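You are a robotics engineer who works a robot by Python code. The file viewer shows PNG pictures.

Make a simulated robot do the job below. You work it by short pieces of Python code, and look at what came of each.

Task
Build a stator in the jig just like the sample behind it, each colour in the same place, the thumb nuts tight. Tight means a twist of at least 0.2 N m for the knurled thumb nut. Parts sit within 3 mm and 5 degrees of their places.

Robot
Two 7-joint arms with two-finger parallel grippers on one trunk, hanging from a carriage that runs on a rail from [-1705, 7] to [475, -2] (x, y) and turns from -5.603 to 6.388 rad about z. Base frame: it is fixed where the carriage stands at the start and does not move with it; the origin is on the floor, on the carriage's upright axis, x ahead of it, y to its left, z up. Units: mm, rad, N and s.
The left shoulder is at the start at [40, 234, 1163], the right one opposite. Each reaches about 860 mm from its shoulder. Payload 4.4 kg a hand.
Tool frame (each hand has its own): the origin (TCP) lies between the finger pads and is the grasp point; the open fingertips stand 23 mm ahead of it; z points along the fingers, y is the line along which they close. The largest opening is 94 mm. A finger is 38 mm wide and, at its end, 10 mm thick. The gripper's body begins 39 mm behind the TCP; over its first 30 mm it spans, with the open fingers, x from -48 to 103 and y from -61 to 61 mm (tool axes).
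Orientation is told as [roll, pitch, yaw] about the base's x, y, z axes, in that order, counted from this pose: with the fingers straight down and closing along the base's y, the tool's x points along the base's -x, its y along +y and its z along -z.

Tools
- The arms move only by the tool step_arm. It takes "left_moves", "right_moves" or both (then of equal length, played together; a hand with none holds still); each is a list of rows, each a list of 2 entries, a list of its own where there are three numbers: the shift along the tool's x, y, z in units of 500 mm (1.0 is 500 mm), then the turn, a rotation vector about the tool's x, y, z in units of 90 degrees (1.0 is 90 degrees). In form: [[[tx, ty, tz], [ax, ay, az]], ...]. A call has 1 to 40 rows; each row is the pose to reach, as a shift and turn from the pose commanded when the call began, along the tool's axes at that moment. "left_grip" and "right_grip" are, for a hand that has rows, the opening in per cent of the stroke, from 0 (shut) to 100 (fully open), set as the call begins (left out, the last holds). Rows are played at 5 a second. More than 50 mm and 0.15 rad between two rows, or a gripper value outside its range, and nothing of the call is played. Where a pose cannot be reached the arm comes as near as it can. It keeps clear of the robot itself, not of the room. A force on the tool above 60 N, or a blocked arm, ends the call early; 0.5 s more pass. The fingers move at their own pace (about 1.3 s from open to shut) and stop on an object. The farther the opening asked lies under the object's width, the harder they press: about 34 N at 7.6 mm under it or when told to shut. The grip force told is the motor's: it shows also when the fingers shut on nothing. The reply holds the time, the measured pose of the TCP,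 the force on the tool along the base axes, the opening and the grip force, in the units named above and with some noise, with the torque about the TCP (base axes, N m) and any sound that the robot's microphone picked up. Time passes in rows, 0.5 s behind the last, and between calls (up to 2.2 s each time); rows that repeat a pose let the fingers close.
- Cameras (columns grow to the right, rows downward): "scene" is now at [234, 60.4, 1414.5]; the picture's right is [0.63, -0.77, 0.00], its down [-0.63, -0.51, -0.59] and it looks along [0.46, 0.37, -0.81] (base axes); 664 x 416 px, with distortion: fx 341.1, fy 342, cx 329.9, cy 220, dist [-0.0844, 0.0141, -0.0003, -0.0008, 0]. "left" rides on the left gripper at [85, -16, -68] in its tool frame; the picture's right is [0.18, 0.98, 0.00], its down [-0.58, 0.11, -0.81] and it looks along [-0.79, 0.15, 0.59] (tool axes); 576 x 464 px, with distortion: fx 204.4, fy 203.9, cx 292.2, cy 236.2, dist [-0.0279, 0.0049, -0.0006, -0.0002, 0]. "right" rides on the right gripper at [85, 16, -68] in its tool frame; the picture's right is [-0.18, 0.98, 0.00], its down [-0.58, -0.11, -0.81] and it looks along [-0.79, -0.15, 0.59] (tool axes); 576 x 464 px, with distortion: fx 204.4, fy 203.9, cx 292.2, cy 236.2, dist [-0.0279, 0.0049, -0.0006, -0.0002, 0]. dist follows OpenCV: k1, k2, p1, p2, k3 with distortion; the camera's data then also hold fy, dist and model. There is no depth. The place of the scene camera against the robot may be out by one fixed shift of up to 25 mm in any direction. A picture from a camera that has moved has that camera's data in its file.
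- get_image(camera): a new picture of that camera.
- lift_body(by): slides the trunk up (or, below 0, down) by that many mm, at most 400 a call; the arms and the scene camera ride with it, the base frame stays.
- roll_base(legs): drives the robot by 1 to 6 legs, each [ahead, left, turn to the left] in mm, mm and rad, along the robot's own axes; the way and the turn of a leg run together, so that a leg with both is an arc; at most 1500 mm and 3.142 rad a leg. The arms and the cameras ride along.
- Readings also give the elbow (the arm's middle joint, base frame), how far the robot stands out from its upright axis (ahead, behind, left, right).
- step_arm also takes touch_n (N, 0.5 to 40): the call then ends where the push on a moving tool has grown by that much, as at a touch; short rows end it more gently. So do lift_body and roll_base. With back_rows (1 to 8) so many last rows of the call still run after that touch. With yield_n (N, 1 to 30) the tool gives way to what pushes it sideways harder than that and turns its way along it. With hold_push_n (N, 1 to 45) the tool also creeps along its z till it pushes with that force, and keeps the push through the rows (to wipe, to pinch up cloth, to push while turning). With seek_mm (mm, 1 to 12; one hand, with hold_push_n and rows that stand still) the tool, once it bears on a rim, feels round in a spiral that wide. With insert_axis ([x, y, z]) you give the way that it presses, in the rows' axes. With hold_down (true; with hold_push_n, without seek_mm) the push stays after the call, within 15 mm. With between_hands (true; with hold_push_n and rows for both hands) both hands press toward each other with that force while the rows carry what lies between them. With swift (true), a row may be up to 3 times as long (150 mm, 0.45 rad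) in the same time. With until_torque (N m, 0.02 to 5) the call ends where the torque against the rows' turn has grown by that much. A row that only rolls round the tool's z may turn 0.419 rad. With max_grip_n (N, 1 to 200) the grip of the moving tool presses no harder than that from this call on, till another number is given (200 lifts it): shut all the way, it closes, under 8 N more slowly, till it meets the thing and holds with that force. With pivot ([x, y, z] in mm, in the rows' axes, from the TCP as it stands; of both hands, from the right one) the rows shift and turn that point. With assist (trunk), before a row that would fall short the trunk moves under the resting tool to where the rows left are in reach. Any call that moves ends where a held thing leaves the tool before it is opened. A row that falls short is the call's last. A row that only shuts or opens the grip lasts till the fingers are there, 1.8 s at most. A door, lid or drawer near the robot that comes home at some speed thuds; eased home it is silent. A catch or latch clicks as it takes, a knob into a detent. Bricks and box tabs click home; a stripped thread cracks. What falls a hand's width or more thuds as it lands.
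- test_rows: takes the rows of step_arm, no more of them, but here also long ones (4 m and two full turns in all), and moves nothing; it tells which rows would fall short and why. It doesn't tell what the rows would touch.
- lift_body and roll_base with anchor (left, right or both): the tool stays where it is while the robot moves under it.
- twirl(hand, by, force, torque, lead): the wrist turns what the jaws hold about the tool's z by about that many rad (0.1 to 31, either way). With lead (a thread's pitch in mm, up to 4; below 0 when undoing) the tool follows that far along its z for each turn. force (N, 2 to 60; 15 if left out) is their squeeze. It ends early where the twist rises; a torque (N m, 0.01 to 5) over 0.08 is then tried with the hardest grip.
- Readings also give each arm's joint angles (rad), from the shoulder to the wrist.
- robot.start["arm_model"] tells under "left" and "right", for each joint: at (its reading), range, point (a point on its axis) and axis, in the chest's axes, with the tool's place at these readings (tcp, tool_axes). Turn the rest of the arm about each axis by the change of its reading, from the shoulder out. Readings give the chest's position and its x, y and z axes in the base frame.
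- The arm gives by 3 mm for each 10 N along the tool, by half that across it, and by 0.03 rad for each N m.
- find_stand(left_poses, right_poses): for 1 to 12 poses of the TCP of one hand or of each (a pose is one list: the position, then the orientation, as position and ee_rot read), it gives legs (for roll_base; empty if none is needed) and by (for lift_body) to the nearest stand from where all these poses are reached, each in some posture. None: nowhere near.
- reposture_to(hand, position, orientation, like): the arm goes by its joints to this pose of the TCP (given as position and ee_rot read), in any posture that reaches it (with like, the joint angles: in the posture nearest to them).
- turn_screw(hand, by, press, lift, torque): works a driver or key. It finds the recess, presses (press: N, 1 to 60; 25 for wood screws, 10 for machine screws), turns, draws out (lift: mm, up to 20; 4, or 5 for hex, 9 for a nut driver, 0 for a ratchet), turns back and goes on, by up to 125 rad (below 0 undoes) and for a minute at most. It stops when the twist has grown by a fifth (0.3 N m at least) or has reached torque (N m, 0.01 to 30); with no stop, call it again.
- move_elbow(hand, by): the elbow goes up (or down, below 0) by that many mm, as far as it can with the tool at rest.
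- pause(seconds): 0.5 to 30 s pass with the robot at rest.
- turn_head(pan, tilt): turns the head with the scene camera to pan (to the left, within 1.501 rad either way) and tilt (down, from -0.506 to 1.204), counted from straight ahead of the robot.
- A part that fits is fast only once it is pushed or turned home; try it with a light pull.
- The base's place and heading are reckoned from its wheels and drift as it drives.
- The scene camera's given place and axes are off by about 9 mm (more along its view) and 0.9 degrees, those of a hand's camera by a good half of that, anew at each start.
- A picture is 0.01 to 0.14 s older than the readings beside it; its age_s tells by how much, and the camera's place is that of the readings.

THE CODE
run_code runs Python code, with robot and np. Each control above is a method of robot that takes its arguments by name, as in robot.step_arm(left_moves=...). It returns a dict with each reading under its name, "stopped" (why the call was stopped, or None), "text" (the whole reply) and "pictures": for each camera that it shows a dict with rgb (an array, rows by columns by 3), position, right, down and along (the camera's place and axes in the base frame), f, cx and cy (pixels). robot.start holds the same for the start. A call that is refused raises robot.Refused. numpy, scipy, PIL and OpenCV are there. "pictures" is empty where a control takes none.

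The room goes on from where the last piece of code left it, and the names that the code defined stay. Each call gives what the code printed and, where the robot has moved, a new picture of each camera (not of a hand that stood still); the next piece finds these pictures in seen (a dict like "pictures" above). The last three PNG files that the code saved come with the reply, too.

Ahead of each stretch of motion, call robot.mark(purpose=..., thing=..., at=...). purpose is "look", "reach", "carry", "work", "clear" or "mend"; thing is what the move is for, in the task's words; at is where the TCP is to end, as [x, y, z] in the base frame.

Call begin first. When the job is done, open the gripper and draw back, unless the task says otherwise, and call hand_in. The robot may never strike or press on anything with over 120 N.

Request:
begin()

```text
The code runs in /workdir/runs/start0.
time: 0.0
left_position: [317.8, 422.7, 1092.3]
left_ee_rot: [0.0, 0.0, 0.001]
left_force: [0.7, 0.0, -0.1]
left_ft_torque: [0.0, -0.03, -0.01]
left_opening: 93.9
left_grip_force: 0.1
left_joint angles: [-0.014, 1.513, 0.367, 2.293, 1.766, -1.873, 0.742]
left_elbow: [70.0, 611.9, 1152.3]
right_position: [511.0, 86.3, 1109.2]
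right_ee_rot: [0.0, -0.001, 0.0]
right_force: [0.0, -0.3, 0.0]
right_ft_torque: [0.01, -0.02, 0.0]
right_opening: 94.1
right_grip_force: 0.0
right_joint angles: [1.468, -0.028, -1.101, 1.384, 1.365, -2.011, 1.342]
right_elbow: [413.2, -197.4, 1136.0]
trunk travel left (down, up): [-300.0, 470.0]
robot x, y, heading: [-0.5, 0.5, -0.0]
stands out: [558.0, 94.0, 682.0, 300.0]
chest position: [-0.3, 0.7, 1162.5]
chest axes: [[1.0, 0.0, 0.0], [0.0, 1.0, 0.0], [0.0, 0.0, 1.0]]
head pan, tilt: [0.684, 0.941]
at 0 s; pictures: scene, right, left
```

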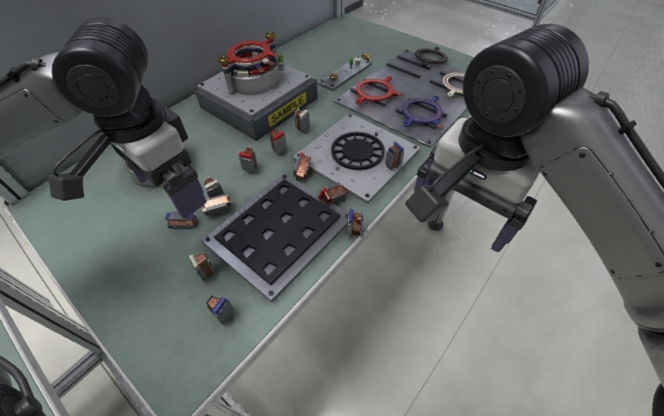

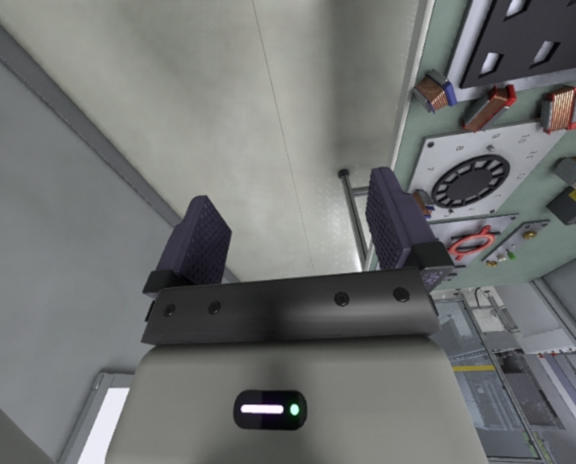

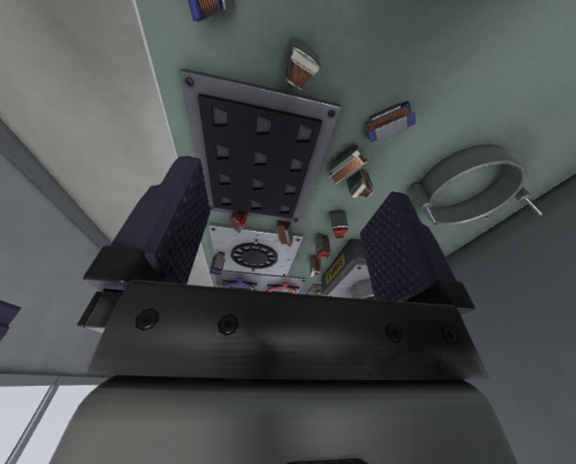

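```python
import cv2, os
from PIL import Image
print(os.getcwd())
print(robot.start.keys())
for k,v in robot.start['pictures'].items():
    print(k,{a:(b if a!='rgb' else b.shape) for a,b in v.items()})
print(robot.start['arm_model'])
def save(img,name,s=1,box=None):
    a=img['rgb'] if isinstance(img,dict) else img
    if box is not None:
        a=a[box[1]:box[3],box[0]:box[2]]
    a=cv2.resize(np.ascontiguousarray(a),None,fx=s,fy=s,interpolation=cv2.INTER_CUBIC)
    Image.fromarray(a).save(name)
P=robot.start['pictures']
save(P['scene'],'a.png',4,(160,10,480,240))
save(P['scene'],'b.png',4,(140,140,400,340))
save(P['left'],'c.png',3,(160,0,576,310))
```

```text
/workdir/runs/start0
dict_keys(['stopped', 'text', 'time', 'left_position', 'left_ee_rot', 'left_force', 'left_ft_torque', 'left_opening', 'left_grip_force', 'left_joint angles', 'left_elbow', 'right_position', 'right_ee_rot', 'right_force', 'right_ft_torque', 'right_opening', 'right_grip_force', 'right_joint angles', 'right_elbow', 'trunk travel left (down, up)', 'robot x, y, heading', 'stands out', 'chest position', 'chest axes', 'head pan, tilt', 'pictures', 'arm_model'])
scene {'position': array([ 234. ,   60.4, 1414.5]), 'right': array([ 0.6323, -0.7747,  0.    ]), 'down': array([-0.6257, -0.5107, -0.5896]), 'along': array([ 0.4568,  0.3728, -0.8077]), 'f': 341.1, 'cx': 329.9, 'cy': 220.0, 'fy': 342.0, 'dist': array([-0.0844,  0.0141, -0.0003, -0.0008,  0.    ]), 'model': 'radial', 'age_s': 0.036, 'rgb': (416, 664, 3)}
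right {'position': array([ 425.1,  102.7, 1176. ]), 'right': array([ 1.841e-01,  9.829e-01, -3.000e-04]), 'down': array([ 0.5801, -0.1085,  0.8073]), 'along': array([ 0.7934, -0.1489, -0.5901]), 'f': 204.4, 'cx': 292.2, 'cy': 236.2, 'fy': 203.9, 'dist': array([-0.0279,  0.0049, -0.0006, -0.0002,  0.    ]), 'model': 'radial', 'age_s': 0.022, 'rgb': (464, 576, 3)}
left {'position': array([ 231.8,  406. , 1160.6]), 'right': array([-1.836e-01,  9.830e-01, -3.000e-04]), 'down': array([0.5816, 0.1089, 0.8062]), 'along': array([ 0.7925,  0.1479, -0.5917]), 'f': 204.4, 'cx': 292.2, 'cy': 236.2, 'fy': 203.9, 'dist': array([-0.0279,  0.0049, -0.0006, -0.0002,  0.    ]), 'model': 'radial', 'age_s': 0.038, 'rgb': (464, 576, 3)}
{'left': {'at': [-0.01361, 1.51285, 0.36704, 2.29389, 1.76627, -1.87309, 0.74246], 'range': [[-1.15192, 2.96706], [-0.40143, 2.56563], [-2.56563, 2.56563], [0.03491, 2.51327], [-2.86234, 2.86234], [-2.00713, 2.00713], [-3.00197, 3.00197]], 'point': [[40.0, 161.4, 0.0], [40.0, 234.4, 0.0], [39.9, 346.5, -6.5], [69.0, 608.9, -10.9], [161.8, 565.5, 25.9], [317.6, 422.8, 91.7], [317.5, 422.8, 36.7]], 'axis': [[0.0, -1.0, 0.0], [0.9999, 0.0, -0.0136], [0.0008, -0.9983, 0.058], [0.3461, -0.0541, -0.9366], [-0.704, 0.645, -0.2974], [-0.6756, -0.7373, 0.0003], [0.0005, 0.0, 1.0]], 'slides': [False, False, False, False, False, False, False], 'tcp': [317.5, 422.8, -70.3], 'tool_axes': [[-1.0, -0.0007, 0.0005], [-0.0007, 1.0, 0.0], [-0.0005, 0.0, -1.0]]}, 'right': {'at': [1.4673, -0.0281, -1.10183, 1.3844, 1.36432, -2.0101, 1.34146], 'range': [[-1.15192, 2.96706], [-0.40143, 2.56563], [-2.56563, 2.56563], [0.03491, 2.51327], [-2.86234, 2.86234], [-2.00713, 2.00713], [-3.00197, 3.00197]], 'point': [[40.0, -161.4, 0.0], [40.0, -234.3, 0.0], [151.7, -231.2, -11.6], [413.0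, -196.0, -24.5], [464.9, -108.5, 14.0], [510.4, 86.6, 108.1], [510.4, 86.6, 53.1]], 'axis': [[0.0, -1.0, 0.0], [-0.1034, 0.0, -0.9946], [0.9942, 0.0281, -0.1033], [0.1048, -0.4519, 0.8859], [0.2057, 0.8814, 0.4252], [0.9738, -0.2273, 0.0002], [0.0002, -0.0001, -1.0]], 'slides': [False, False, False, False, False, False, False], 'tcp': [510.4, 86.6, -53.9], 'tool_axes': [[-1.0, 0.0, -0.0002], [0.0, 1.0, -0.0001], [0.0002, -0.0001, -1.0]]}}
at 0 s; pictures: a.png, b.png, c.png
```

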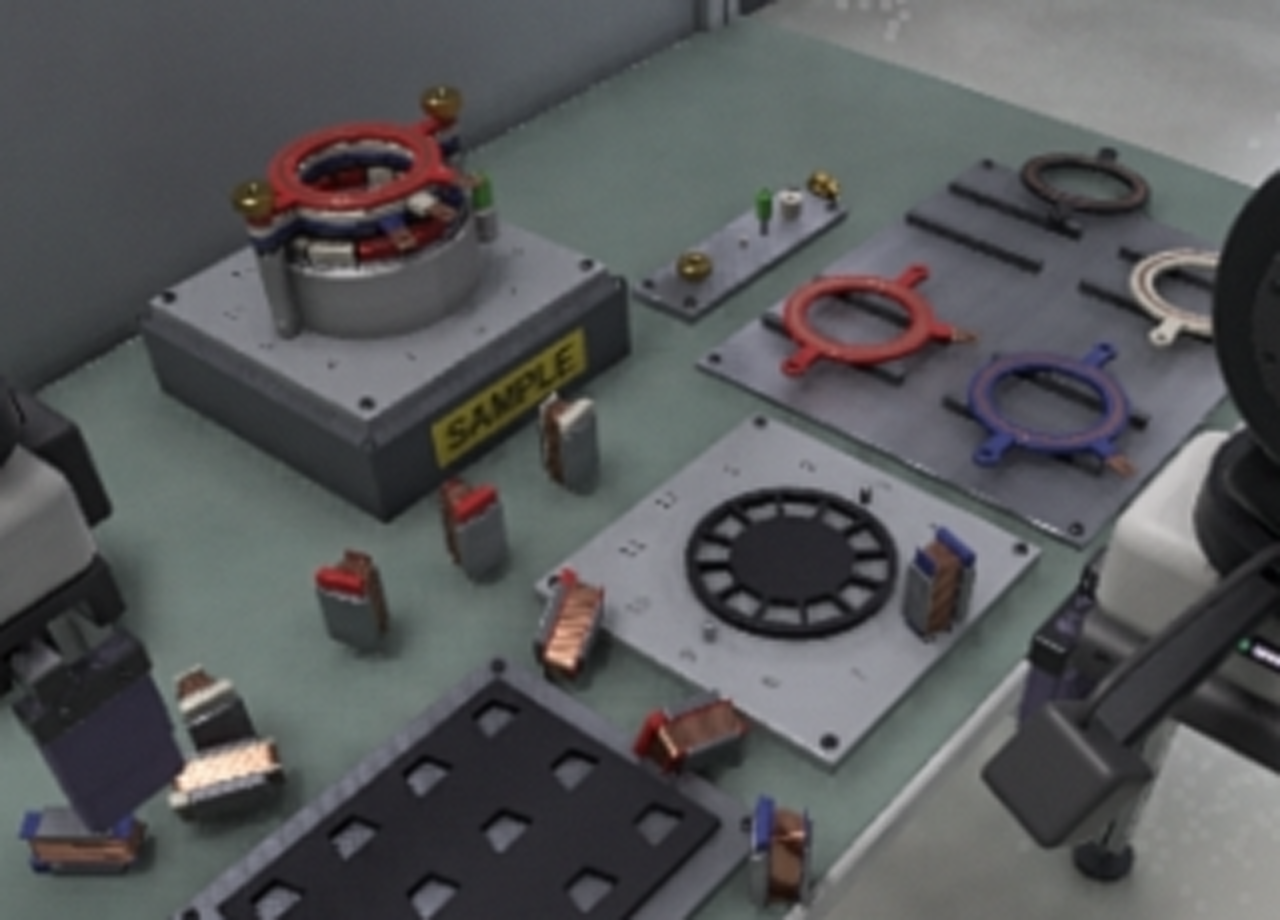

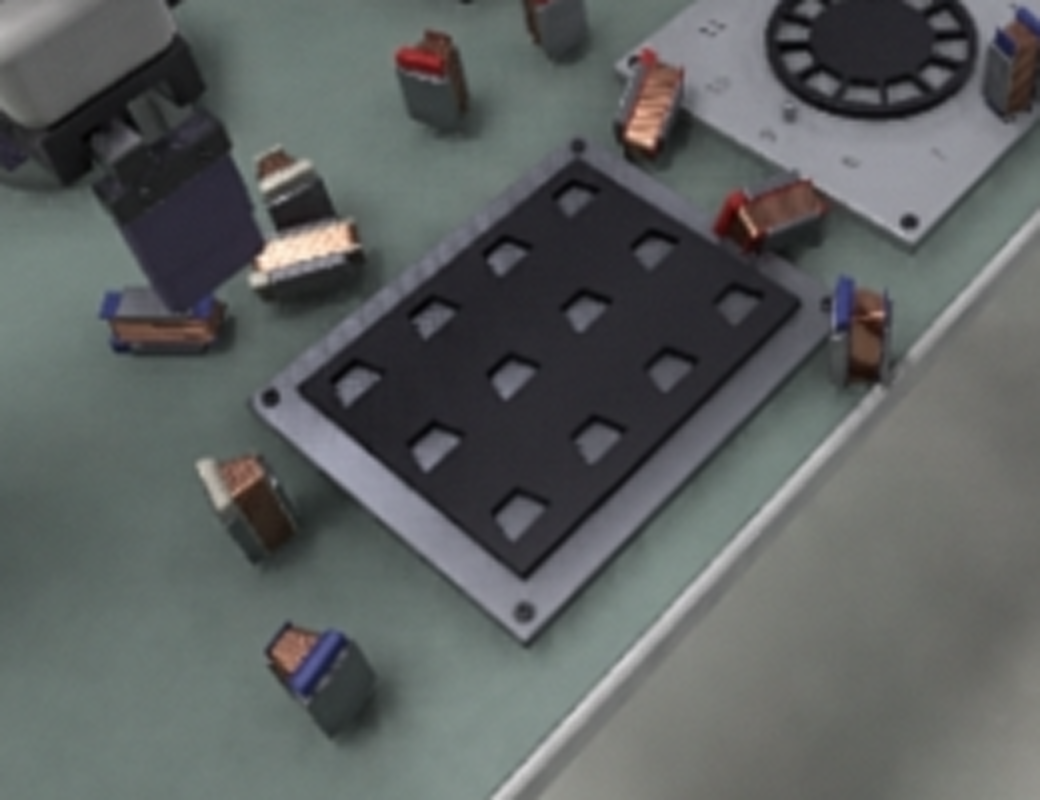

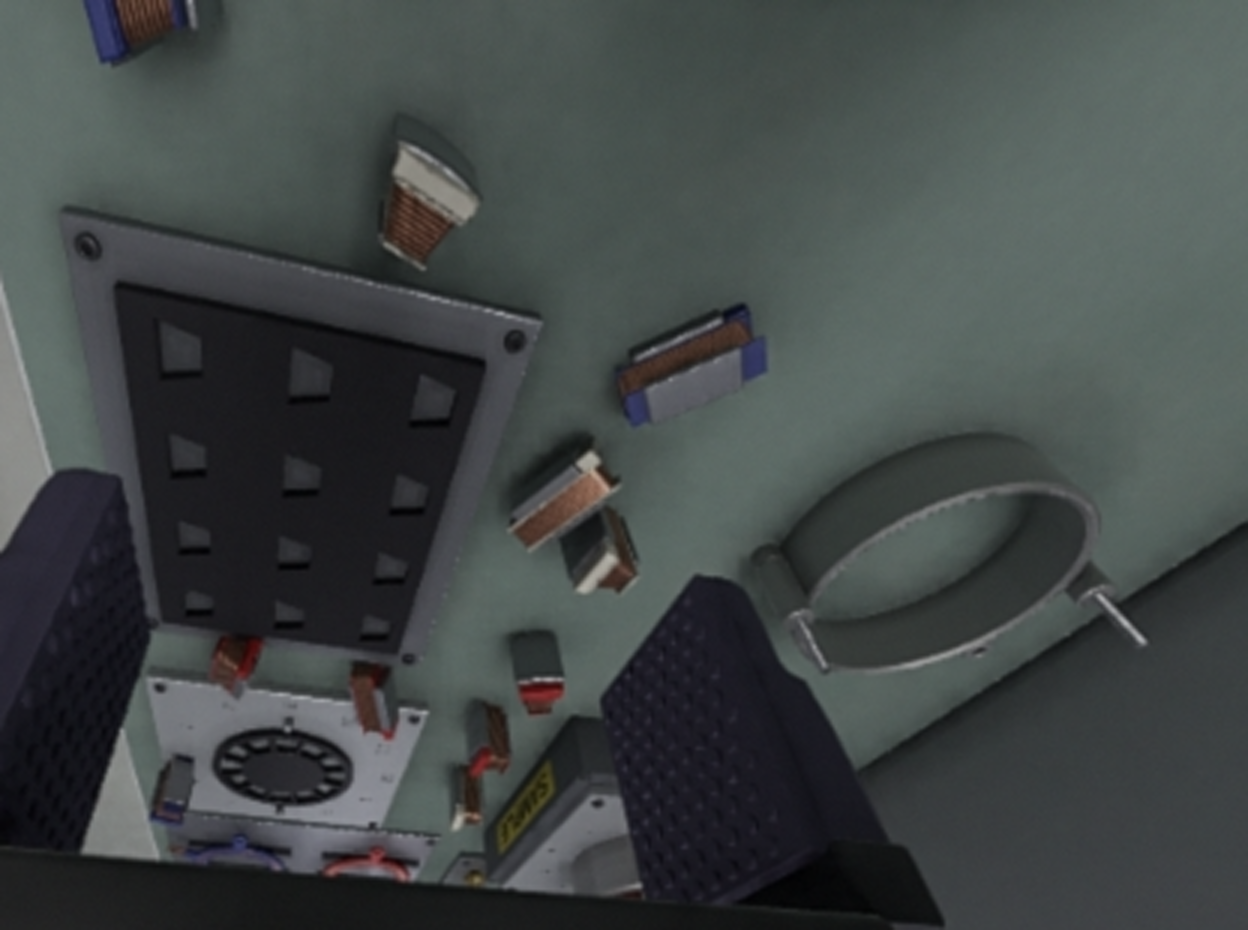

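```python
from scipy.spatial.transform import Rotation as Rot
from scipy.optimize import least_squares
np.set_printoptions(precision=2,suppress=True,linewidth=150)
def KD(c): 
    return np.array([[c['f'],0,c['cx']],[0,c['fy'],c['cy']],[0,0,1.]]),np.array(c['dist'],float)
def RC(c):
    M=np.array([c['right'],c['down'],c['along']],float).T
    u,_,vt=np.linalg.svd(M); return u@vt
def ray(c,uv):
    K,D=KD(c)
    p=cv2.undistortPointsIter(np.array(uv,float).reshape(-1,1,2),K,D,None,None,(3,50,1e-9)).reshape(-1,2)
    d=np.c_[p,np.ones(len(p))]@RC(c).T
    d/=np.linalg.norm(d,axis=1)[:,None]
    return d if np.ndim(uv)>1 else d[0]
def onz(c,uv,z):
    d=ray(c,uv); o=np.array(c['position'],float)
    t=(z-o[2])/d[...,2]
    return o+d*np.asarray(t)[...,None]
def proj(c,X):
    X=np.array(X,float); one=X.ndim==1
    q=(X.reshape(-1,3)-c['position'])@RC(c)
    x=q[:,0]/q[:,2]; y=q[:,1]/q[:,2]; k1,k2,p1,p2,k3=c['dist']; r2=x*x+y*y
    f=1+k1*r2+k2*r2*r2+k3*r2**3
    xd=x*f+2*p1*x*y+p2*(r2+2*x*x); yd=y*f+p1*(r2+2*y*y)+2*p2*x*y
    o=np.c_[c['f']*xd+c['cx'],c['fy']*yd+c['cy']]
    return o[0] if one else o
def tri(*obs):
    A=np.zeros((3,3));b=np.zeros(3)
    for c,uv in obs:
        d=ray(c,uv);M=np.eye(3)-np.outer(d,d);A+=M;b+=M@np.array(c['position'])
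    X=np.linalg.solve(A,b)
    return X,[np.round(proj(c,X)-uv,1) for c,uv in obs]
S0,L0,R0=P['scene'],P['left'],P['right']
def up(u,v,s,box): return ((u+.5)/s-.5+box[0],(v+.5)/s-.5+box[1])
sa=lambda u,v:up(u,v,4,(160,10)); sb=lambda u,v:up(u,v,4,(140,140)); lc=lambda u,v:up(u,v,3,(160,0))
print(tri((S0,sb(525,611)),(L0,lc(88,246))))
print(tri((S0,sb(270,398)),(L0,lc(514,341))))
print(tri((S0,sb(578,146)),(L0,lc(408,659))))
print(tri((S0,sa(829,741)),(L0,lc(160,688))))
print(tri((S0,sa(760,423)),(L0,lc(373,826))))
print(tri((S0,sa(367,403)),(L0,lc(598,803))))
save(R0,'a.png',5,(380,0,576,300))
save(S0,'b.png',8,(200,20,320,140))
```

```text
(array([351.61, 295.97, 856.96]), [array([-2.9,  5. ]), array([2.1, 9.4])])
(array([360.55, 490.18, 832.23]), [array([-1.2,  2.8]), array([0. , 4.6])])
(array([583.52, 479.89, 848.48]), [array([0. , 0.1]), array([0. , 0.1])])
(array([641.61, 292.66, 863.61]), [array([-0.1,  1.9]), array([0.7, 1.5])])
(array([841.21, 490.61, 864.47]), [array([-0.3, -1.3]), array([-0.5, -0.9])])
(array([654.19, 652.99, 914.71]), [array([-1.3, -2.4]), array([-1.7, -1.9])])
at 0 s; pictures: a.png, b.png
```

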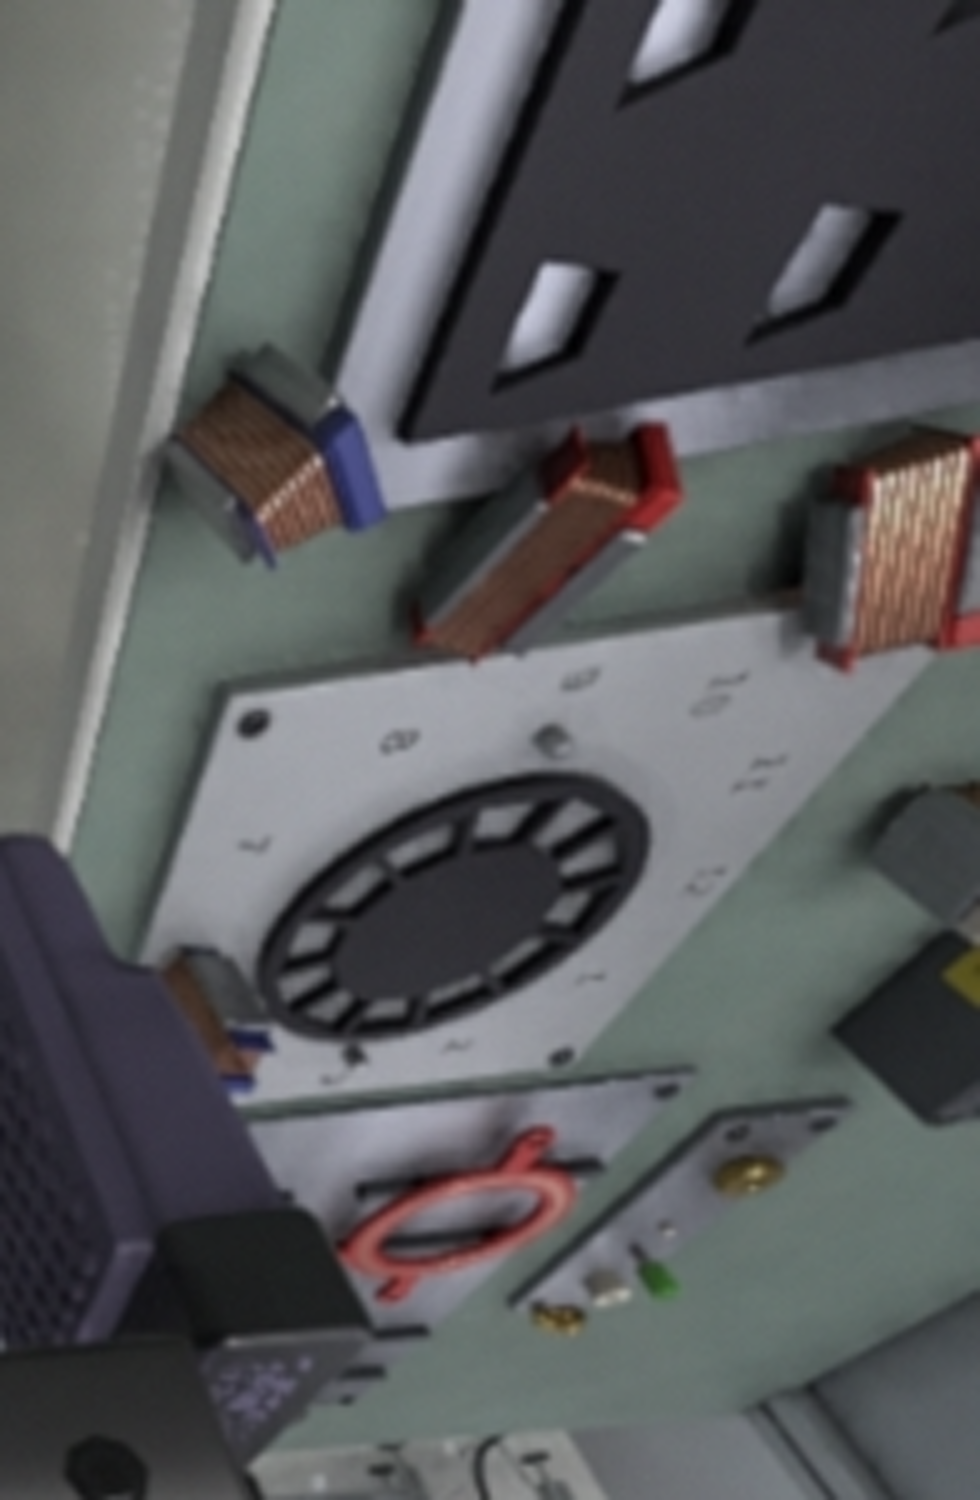

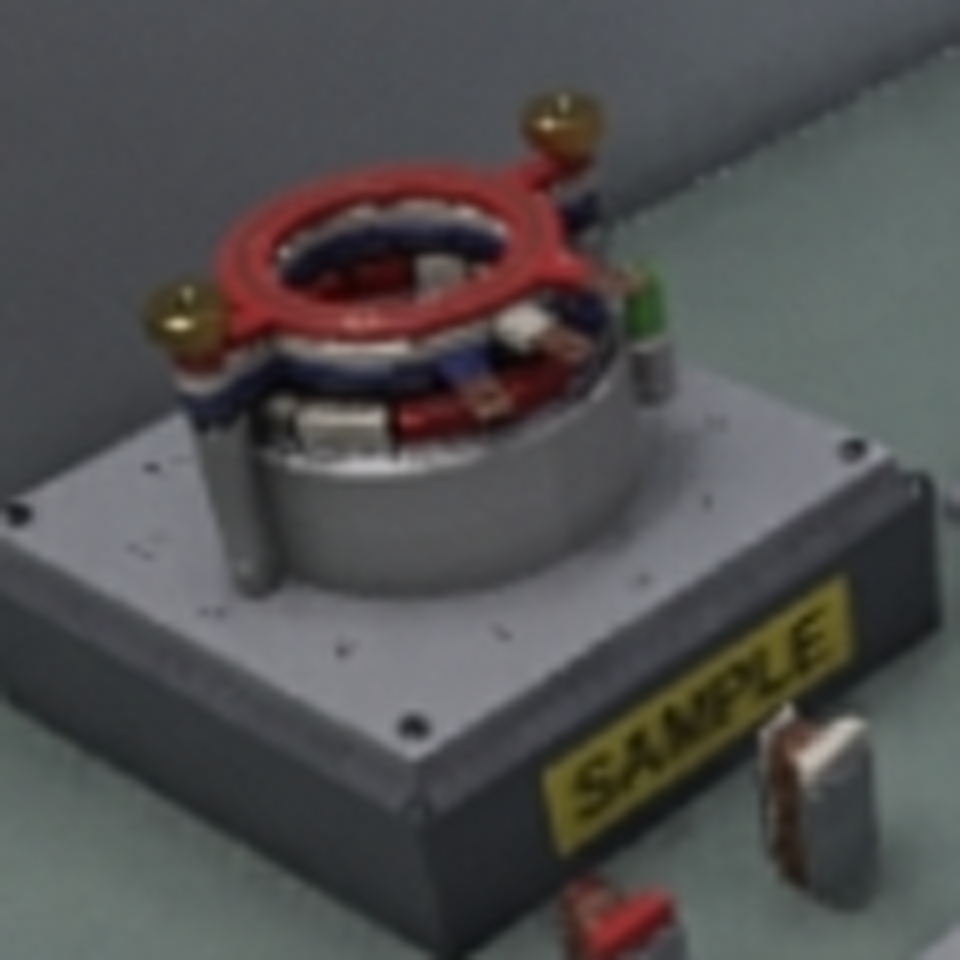

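```python
LOG=[]   # all pictures with readings
def keep(r,tag):
    for k,c in r['pictures'].items():
        LOG.append(dict(tag=tag,cam=k,pic=c,r={a:b for a,b in r.items() if a not in('pictures','arm_model')}))
keep(robot.start,'start')
robot.mark(purpose='look',thing='room beside the bench',at=[317.8,422.7,1092.3])
r=robot.turn_head(pan=1.45,tilt=0.65)
print(r['text']); print(r['pictures'].keys())
keep(r,'head1')
```

```text
time: 1.5
left_position: [317.8, 422.7, 1092.3]
left_ee_rot: [0.0, 0.0, 0.001]
left_force: [0.0, 0.1, 0.0]
left_ft_torque: [0.01, -0.01, 0.01]
left_opening: 93.9
left_grip_force: 0.0
left_joint angles: [-0.014, 1.513, 0.367, 2.293, 1.766, -1.873, 0.742]
left_elbow: [70.0, 611.9, 1152.3]
right_position: [511.0, 86.3, 1109.2]
right_ee_rot: [0.0, -0.001, 0.0]
right_force: [0.0, -0.1, 0.0]
right_ft_torque: [0.01, 0.02, 0.0]
right_opening: 94.1
right_grip_force: 0.0
right_joint angles: [1.468, -0.028, -1.101, 1.384, 1.365, -2.011, 1.342]
right_elbow: [413.2, -197.4, 1136.0]
trunk travel left (down, up): [-300.0, 470.0]
robot x, y, heading: [-0.5, 0.5, -0.0]
stands out: [558.0, 94.0, 682.0, 300.0]
chest position: [-0.3, 0.7, 1162.5]
chest axes: [[1.0, 0.0, 0.0], [0.0, 1.0, 0.0], [0.0, 0.0, 1.0]]
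head pan, tilt: [1.45, 0.649]
dict_keys([])
at 2 s; pictures: scene
```

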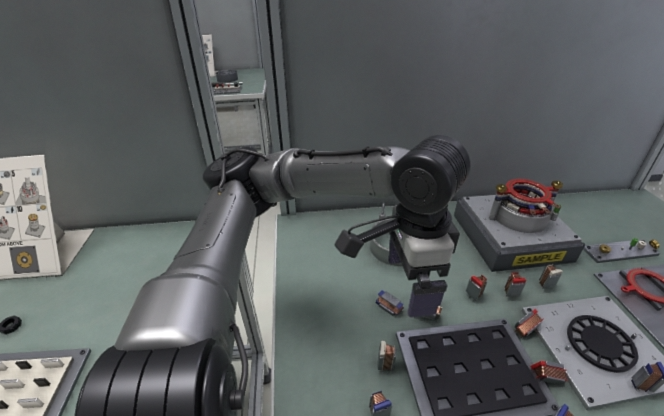

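```python
def snap(cam,tag):
    r=robot.get_image(camera=cam); keep(r,tag); return r['pictures'][cam]
S1=snap('scene','head1'); print(LOG[-1]['r'].keys()); print({a:b for a,b in S1.items() if a!='rgb'})
AM=robot.start['arm_model']
def fk(h,q):
    m=AM[h]; R=np.eye(3); t=np.zeros(3); pts=[]
    for i in range(7):
        p=np.array(m['point'][i]);a=np.array(m['axis'][i]);a=a/np.linalg.norm(a)
        pts.append(R@p+t)
        Ri=Rot.from_rotvec(a*(q[i]-m['at'][i])).as_matrix()
        t=R@(p-Ri@p)+t; R=R@Ri
    return R@np.array(m['tcp'])+t, R@np.array(m['tool_axes']).T, np.array(pts)
R_DOWN=np.diag([-1.,1,-1])
def eul2R(e): return Rot.from_euler('xyz',e).as_matrix()@R_DOWN
def R2eul(R): return Rot.from_matrix(R@R_DOWN.T).as_euler('xyz')
def Rz(a): return Rot.from_euler('z',a).as_matrix()
def ik(h,p,R,chest,q0,w=1.0):
    cp,hd=chest; pc=Rz(-hd)@(np.array(p)-cp); Rc=Rz(-hd)@R
    rg=np.array(AM[h]['range'])
    q0=np.clip(q0,rg[:,0]+1e-3,rg[:,1]-1e-3)
    def f(q):
        a,b,_=fk(h,q)
        return np.r_[a-pc,300*Rot.from_matrix(b@Rc.T).as_rotvec(),w*(q-q0)]
    s=least_squares(f,q0,bounds=(rg[:,0],rg[:,1]),max_nfev=60)
    return s.x,np.linalg.norm(s.fun[:6])
for h in('left','right'):
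    print(h,fk(h,AM[h]['at'])[0], fk(h,[0,0,0,0.035,0,0,0])[2], fk(h,[0,0,0,0.035,0,0,0])[0])
save(S1,'a.png',4,(340,160,664,416))
```

```text
dict_keys(['stopped', 'text', 'taken'])
{'position': array([ 174. ,  116.1, 1445.7]), 'right': array([ 0.99, -0.12,  0.  ]), 'down': array([-0.07, -0.6 , -0.8 ]), 'along': array([ 0.1 ,  0.79, -0.6 ]), 'f': 341.1, 'cx': 329.9, 'cy': 220.0, 'fy': 342.0, 'dist': array([-0.08,  0.01, -0.  , -0.  ,  0.  ]), 'model': 'radial', 'age_s': 0.044}
left [317.5 422.8 -70.3] [[  40.    161.4     0.  ]
 [  40.    234.4     0.  ]
 [  39.99  234.4  -112.29]
 [  71.23  234.39 -374.48]
 [  43.62  234.39 -479.77]
 [  51.35  234.4  -700.92]
 [  53.22  234.35 -755.89]] [  57.01  234.34 -862.82]
right [510.4  86.6 -53.9] [[  40.   -161.4     0.  ]
 [  40.   -234.3     0.  ]
 [  40.   -234.36 -112.34]
 [  71.24 -234.41 -374.46]
 [  43.58 -234.42 -479.66]
 [  51.29 -234.38 -700.86]
 [  53.22 -234.36 -755.83]] [  56.94 -234.34 -862.77]
at 2 s; pictures: a.png
```

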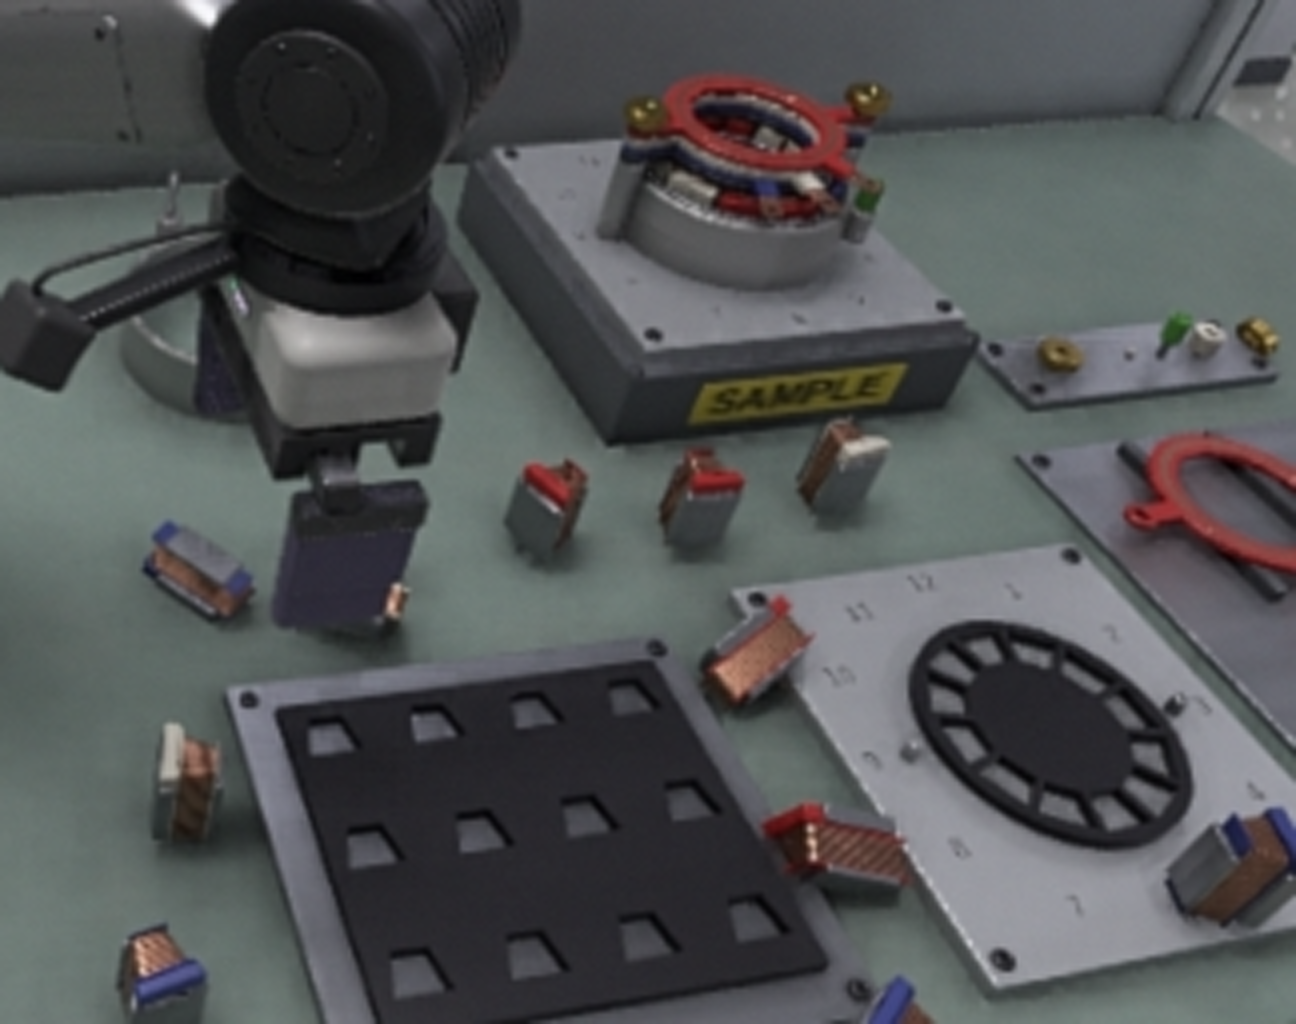

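```python
z=852
for n,uv in dict(B1=sb(340,710),W1=sb(268,535),B2=sb(165,340),W2=sb(305,280),R1=sa(358,635),R2=sa(482,565),W4=sa(575,478),R3=sa(565,650),R4=sa(695,750),B3=sa(785,890),B4=sa(935,620),jig=sa(790,565),red=sa(860,335),blue=sa(1050,415),dark=sa(1085,195),white=sa(1195,305),nut1=sa(694,275),nut2=sa(823,195),green=sa(765,230)).items():
    print(n,onz(S0,uv,z+8))
print('housing',onz(L0,lc(915,530),z)); print('sample',onz(S0,sa(378,285),915))
T=dict(B1=(270,320,900),housing=(400,650,920),jig=(740,392,900),jighi=(740,392,1020),dark=(1130,470,880),white=(1080,320,880),nut2=(1040,600,880),samp=(750,680,1060),B3=(580,260,900))
for hd in (90,100,110):
  for cz in (1162,1260):
    out=[]
    for n,p in T.items():
        q,e=ik('right',p,eul2R([0,0,np.radians(hd)]),(np.array([475,0,cz]),np.radians(hd)),np.array([0.9,0.6,-0.8,1.4,1.0,-1.3,0.8]))
        out.append(f"{n}:{e:.0f}/q4={q[3]:.2f},q6={q[5]:.2f}")
    print(hd,cz,out)
```

```text
B1 [278.53 325.91 860.  ]
W1 [311.87 414.62 860.  ]
B2 [347.98 542.56 860.  ]
W2 [418.47 516.59 860.  ]
R1 [543.77 550.63 860.  ]
R2 [629.9  536.03 860.  ]
W4 [724.17 546.54 860.  ]
R3 [609.27 450.84 860.  ]
R4 [598.57 348.45 860.  ]
B3 [557.07 258.24 860.  ]
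B4 [761.43 302.67 860.  ]
jig [745.31 394.31 860.  ]
red [967.21 496.55 860.  ]
blue [973.42 347.56 860.  ]
dark [1247.06  469.61  860.  ]
white [1160.25  331.26  860.  ]
nut1 [952.6  634.45 860.  ]
nut2 [1108.43  628.78  860.  ]
green [1036.49  632.17  860.  ]
housing [402.39 762.25 852.  ]
sample [741.79 733.28 915.  ]
90 1162 ['B1:0/q4=1.61,q6=-2.00', 'housing:0/q4=0.58,q6=-1.65', 'jig:0/q4=2.23,q6=-1.76', 'jighi:0/q4=2.27,q6=-1.95', 'dark:0/q4=1.20,q6=-1.50', 'white:0/q4=1.82,q6=-1.10', 'nut2:0/q4=0.87,q6=-1.59', 'samp:0/q4=1.00,q6=-1.94', 'B3:5/q4=2.51,q6=-2.01']
90 1260 ['B1:0/q4=1.49,q6=-1.84', 'housing:4/q4=0.18,q6=-1.38', 'jig:0/q4=2.10,q6=-1.59', 'jighi:0/q4=2.25,q6=-1.80', 'dark:0/q4=1.03,q6=-1.33', 'white:0/q4=1.69,q6=-0.91', 'nut2:0/q4=0.62,q6=-1.39', 'samp:0/q4=1.02,q6=-1.79', 'B3:0/q4=2.37,q6=-1.91']
100 1162 ['B1:0/q4=1.74,q6=-1.98', 'housing:0/q4=0.97,q6=-1.74', 'jig:0/q4=2.35,q6=-1.58', 'jighi:0/q4=2.40,q6=-1.82', 'dark:0/q4=1.31,q6=-1.21', 'white:0/q4=1.88,q6=-0.93', 'nut2:0/q4=1.08,q6=-1.53', 'samp:0/q4=1.25,q6=-1.98', 'B3:38/q4=2.51,q6=-1.80']
100 1260 ['B1:0/q4=1.62,q6=-1.86', 'housing:0/q4=0.82,q6=-1.57', 'jig:0/q4=2.21,q6=-1.42', 'jighi:0/q4=2.37,q6=-1.62', 'dark:0/q4=1.16,q6=-1.07', 'white:0/q4=1.74,q6=-0.65', 'nut2:0/q4=0.89,q6=-1.36', 'samp:0/q4=1.26,q6=-1.82', 'B3:0/q4=2.47,q6=-1.86']
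110 1162 ['B1:0/q4=1.86,q6=-2.01', 'housing:0/q4=1.24,q6=-1.79', 'jig:0/q4=2.46,q6=-1.30', 'jighi:0/q4=2.51,q6=-1.55', 'dark:0/q4=1.37,q6=-1.04', 'white:0/q4=1.89,q6=-0.88', 'nut2:0/q4=1.20,q6=-1.28', 'samp:0/q4=1.43,q6=-1.99', 'B3:70/q4=2.51,q6=-1.68']
110 1260 ['B1:0/q4=1.74,q6=-1.86', 'housing:0/q4=1.11,q6=-1.62', 'jig:0/q4=2.31,q6=-1.17', 'jighi:0/q4=2.48,q6=-1.34', 'dark:0/q4=1.22,q6=-0.79', 'white:0/q4=1.75,q6=-0.53', 'nut2:0/q4=1.04,q6=-1.18', 'samp:0/q4=1.44,q6=-1.78', 'B3:15/q4=2.51,q6=-1.70']
at 2 s; pictures: none, as the robot has not moved
```

```python
ST={}
def upd(r,tag=None):
    global CUR
    CUR={a:b for a,b in r.items() if a not in('pictures','arm_model')}
    if tag:
        for k,c in r['pictures'].items(): LOG.append(dict(tag=tag,cam=k,pic=c,r=CUR))
    return r
def snap(cam,tag):
    c=robot.get_image(camera=cam)['pictures'][cam]; LOG.append(dict(tag=tag,cam=cam,pic=c,r=CUR)); return c
def show(r,h='right'):
    print('t',r['time'],'stop',r['stopped'],'p',r[h+'_position'],'rot',r[h+'_ee_rot'],'F',r[h+'_force'],'T',r[h+'_ft_torque'],'open',r[h+'_opening'],r[h+'_grip_force'],'q',r[h+'_joint angles'])
    ex=[l for l in r['text'].split('\n') if not l.startswith(('left_','right_','time','trunk tr','robot x','stands','chest','head'))]
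    if ex: print('  ',ex)
robot.mark(purpose='reach',thing='stand in front of the jig',at=[385,511,1180])
r=upd(robot.lift_body(by=70)); show(r)
r=upd(robot.roll_base(legs=[[470,0,0],[0,0,1.571]])); print(r['text'])
r=upd(robot.turn_head(pan=-0.55,tilt=1.1))
```

```text
t 2.9 stop None p [511.4, 86.7, 1178.6] rot [0.0, -0.001, 0.0] F [0.0, 0.1, 0.9] T [0.01, 0.0, -0.02] open 94.1 0.0 q [1.466, -0.026, -1.103, 1.386, 1.365, -2.009, 1.342]
time: 9.4
left_position: [53.0, 321.6, 1163.0]
left_ee_rot: [0.0, -0.001, 1.555]
left_force: [-0.3, -0.2, -0.5]
left_ft_torque: [0.01, 0.01, 0.0]
left_opening: 93.9
left_grip_force: 0.1
left_joint angles: [-0.016, 1.511, 0.37, 2.293, 1.765, -1.873, 0.742]
left_elbow: [-137.2, 77.6, 1221.7]
right_position: [392.5, 509.3, 1179.3]
right_ee_rot: [0.0, 0.0, 1.555]
right_force: [-0.2, 0.4, -0.1]
right_ft_torque: [-0.02, 0.0, -0.02]
right_opening: 94.1
right_grip_force: 0.1
right_joint angles: [1.468, -0.028, -1.103, 1.386, 1.365, -2.009, 1.342]
right_elbow: [673.6, 410.8, 1208.2]
trunk travel left (down, up): [-370.0, 400.0]
robot x, y, heading: [470.2, -4.7, 1.556]
stands out: [558.0, 94.0, 682.0, 300.0]
chest position: [471.7, -1.6, 1233.5]
chest axes: [[0.0161, 0.9999, -0.0001], [-0.9999, 0.0161, 0.0002], [0.0002, 0.0001, 1.0]]
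head pan, tilt: [1.45, 0.649]
at 12 s; pictures: scene, right, left
```

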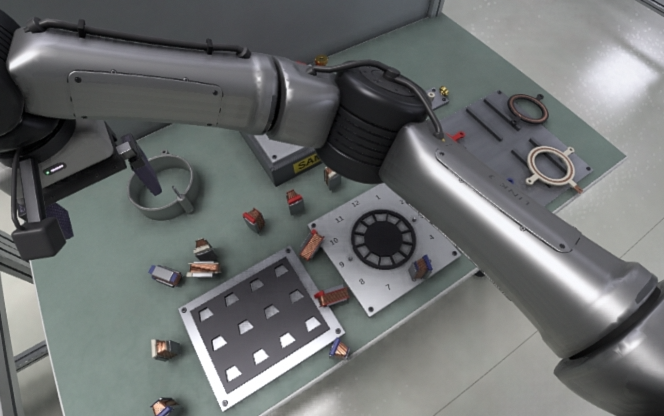

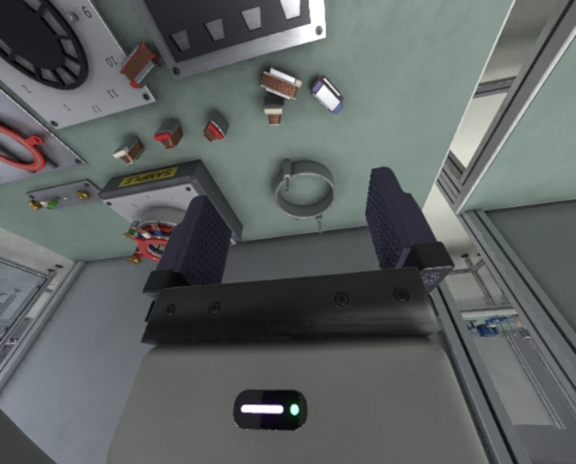

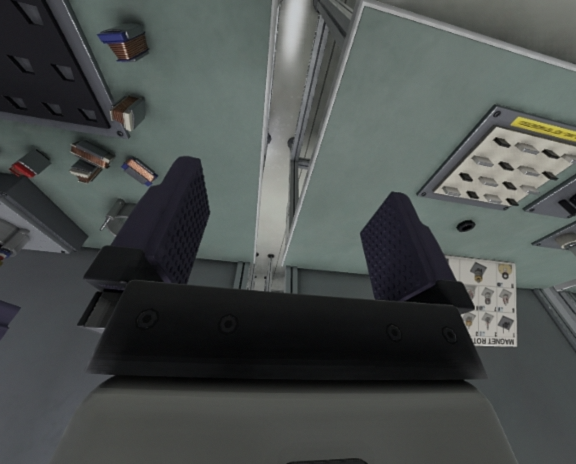

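```python
def snapn(cam,tag,n=4):
    cs=[robot.get_image(camera=cam)['pictures'][cam] for i in range(n)]
    c=dict(cs[0]); c['rgb']=np.mean([x['rgb'].astype(float) for x in cs],0).round().astype(np.uint8)
    for k in('position','right','down','along'): c[k]=np.mean([x[k] for x in cs],0)
    LOG.append(dict(tag=tag,cam=cam,pic=c,r=CUR)); return c
S2=snapn('scene','stand'); R2=snapn('right','stand'); L2=snapn('left','stand')
print(CUR['text'])
save(S2,'a.png',4,(110,140,470,416)); save(R2,'b.png',4,(0,0,370,280))
```

```text
time: 11.7
left_position: [53.4, 322.0, 1163.0]
left_ee_rot: [0.0, -0.001, 1.555]
left_force: [0.2, 0.4, 0.7]
left_ft_torque: [-0.01, 0.04, -0.01]
left_opening: 93.9
left_grip_force: 0.1
left_joint angles: [-0.016, 1.511, 0.368, 2.293, 1.765, -1.873, 0.742]
left_elbow: [-138.8, 76.8, 1223.2]
right_position: [393.2, 510.8, 1179.6]
right_ee_rot: [0.0, 0.0, 1.553]
right_force: [-0.4, 0.4, 0.0]
right_ft_torque: [0.01, -0.01, 0.01]
right_opening: 94.1
right_grip_force: 0.0
right_joint angles: [1.468, -0.028, -1.103, 1.386, 1.365, -2.009, 1.342]
right_elbow: [675.0, 408.3, 1208.8]
trunk travel left (down, up): [-370.0, 400.0]
robot x, y, heading: [470.2, -4.7, 1.554]
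stands out: [558.0, 94.0, 682.0, 300.0]
chest position: [471.9, -1.5, 1233.5]
chest axes: [[0.0168, 0.9999, 0.0], [-0.9999, 0.0168, 0.0], [0.0, 0.0, 1.0]]
head pan, tilt: [-0.55, 1.098]
at 12 s; pictures: a.png, b.png
```

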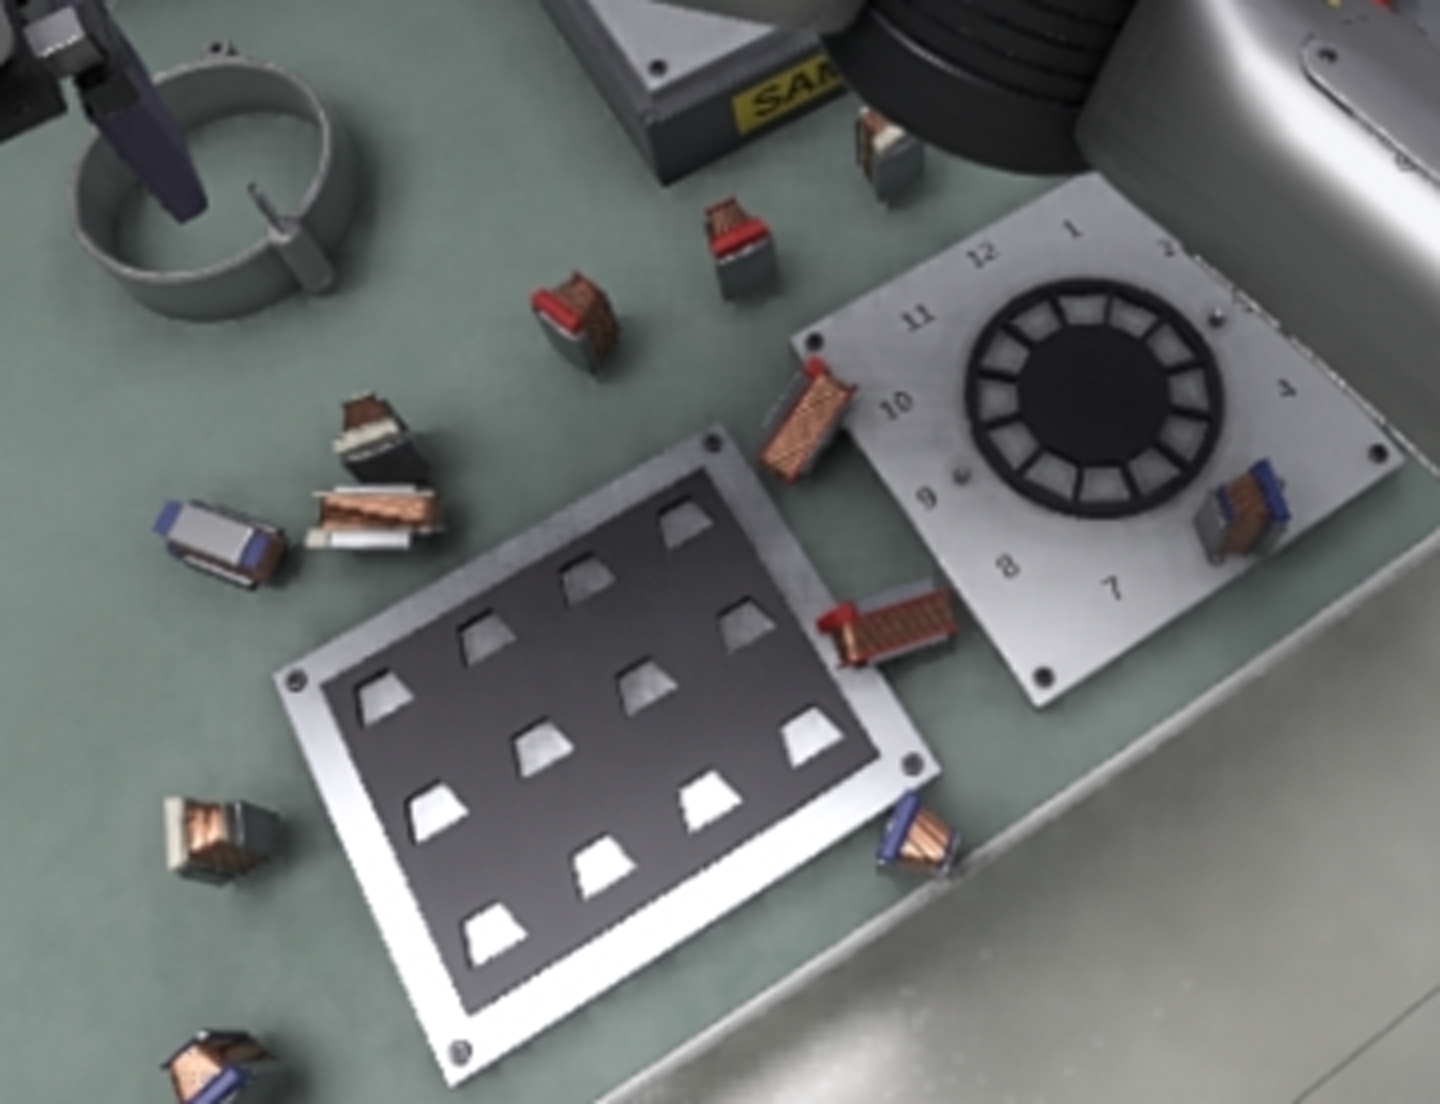

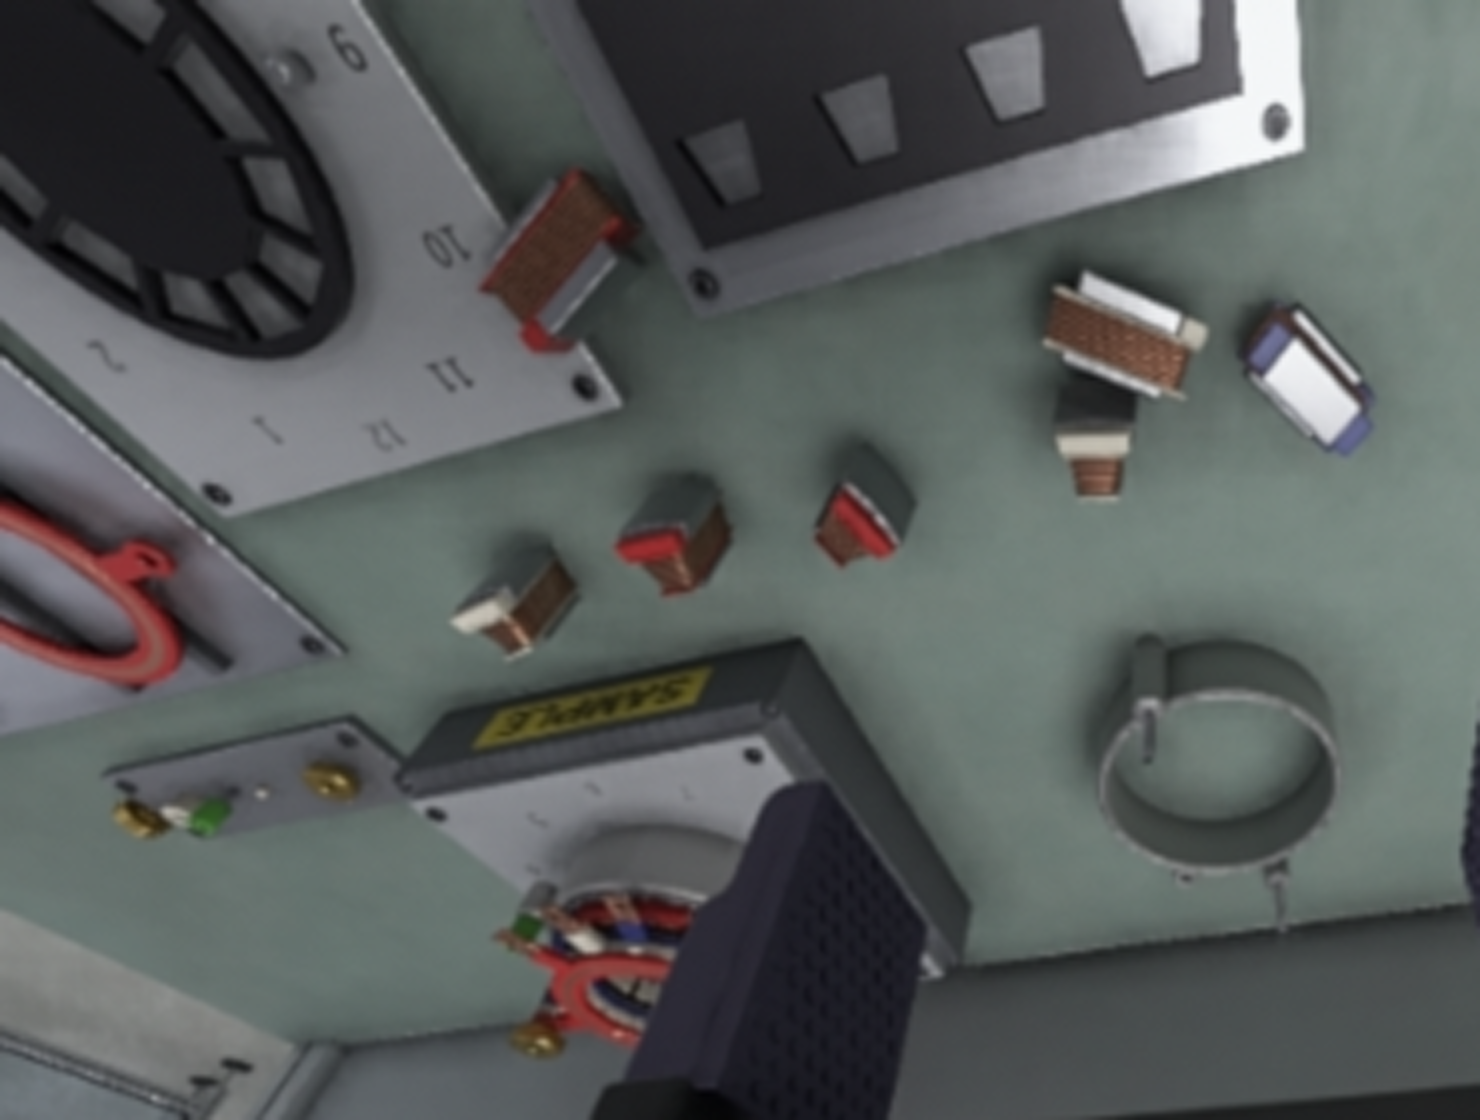

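```python
from scipy.spatial.transform import Slerp
def pose(h='right'): return np.array(CUR[h+'_position'],float),eul2R(CUR[h+'_ee_rot'])
def Y(yaw,pitch=0,roll=0):  # degrees; pitch about the tool's y, roll about the tool's x
    return Rz(np.radians(yaw))@R_DOWN@Rot.from_euler('y',pitch,degrees=True).as_matrix()@Rot.from_euler('x',roll,degrees=True).as_matrix()
def plan(wps,h='right',v=40,w=0.135,blend=25,start=None,ease=True):
    p0,R0_=start or pose(h)
    ps=[p0]+[np.array(a[0],float) for a in wps]; Rs=[R0_]
    for a in wps: Rs.append(a[1] if len(a)>1 and a[1] is not None else Rs[-1])
    vs=[a[2] if len(a)>2 else v for a in wps]
    # dense polyline in 'row' time
    T=[0]
    for i in range(len(wps)):
        d=np.linalg.norm(ps[i+1]-ps[i]); an=Rot.from_matrix(Rs[i].T@Rs[i+1]).magnitude()
        T.append(T[-1]+max(d/vs[i],an/w,1e-3))
    T=np.array(T); n=max(int(T[-1]*20),20); t=np.linspace(0,T[-1],n)
    Pd=np.c_[[np.interp(t,T,np.array(ps)[:,k]) for k in range(3)]].T
    Q=Slerp(T,Rot.from_matrix(Rs))(np.clip(t,0,T[-1])).as_quat()
    for i in range(1,len(Q)):
        if Q[i]@Q[i-1]<0: Q[i]=-Q[i]
    k=max(int(n/T[-1]*1.6),1) if ease and T[-1]>0.5 else 1    # box filter: eases the ends and rounds the corners
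    X=np.c_[Pd,Q]; X=np.r_[np.repeat(X[:1],k-1,0),X,np.repeat(X[-1:],k-1,0)]
    X=np.c_[[np.convolve(X[:,j],np.ones(k)/k,'valid') for j in range(7)]].T
    tt=np.arange(len(X))*(T[-1]/(n-1)); N=max(int(np.ceil(tt[-1]-1e-6)),1)
    ts=np.linspace(0,tt[-1],N+1)[1:]
    X=np.c_[[np.interp(ts,tt,X[:,j]) for j in range(7)]].T
    return [(x[:3],Rot.from_quat(x[3:]).as_matrix()) for x in X]
def torows(path,p0,R0_):
    return [[list(map(float,R0_.T@(p-p0)/500)),list(map(float,Rot.from_matrix(R0_.T@R).as_rotvec()/(np.pi/2)))] for p,R in path]
def test(wps,h='right',**k):
    path=plan(wps,h,**k); rows=torows(path,*pose(h))
    if len(rows)>40: rows=[rows[i] for i in np.linspace(0,len(rows)-1,40).round().astype(int)]
    r=robot.test_rows(**{h+'_moves':rows}); print(len(path),'rows:',r['text']); return r
def go(wps,h='right',grip=None,v=40,w=0.135,hold=0,quiet=False,ease=True,**kw):
    path=plan(wps,h,v=v,w=w,ease=ease); path+= [path[-1]]*hold
    while path:
        part,path=path[:40],path[40:]
        a={h+'_moves':torows(part,*pose(h))}
        if grip is not None: a[h+'_grip']=float(np.clip(grip/94*100,0,100))
        r=upd(robot.step_arm(**a,**kw))
        if r['stopped']: break
    if not quiet: show(r,h)
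    return r
test([((600,620,1120),Y(50)),((640,680,1085),Y(35)),((742,660,1090),Y(90)),((830,680,1085),Y(145))])
```

```text
24 rows: every row is in reach
at 12 s; pictures: scene
```

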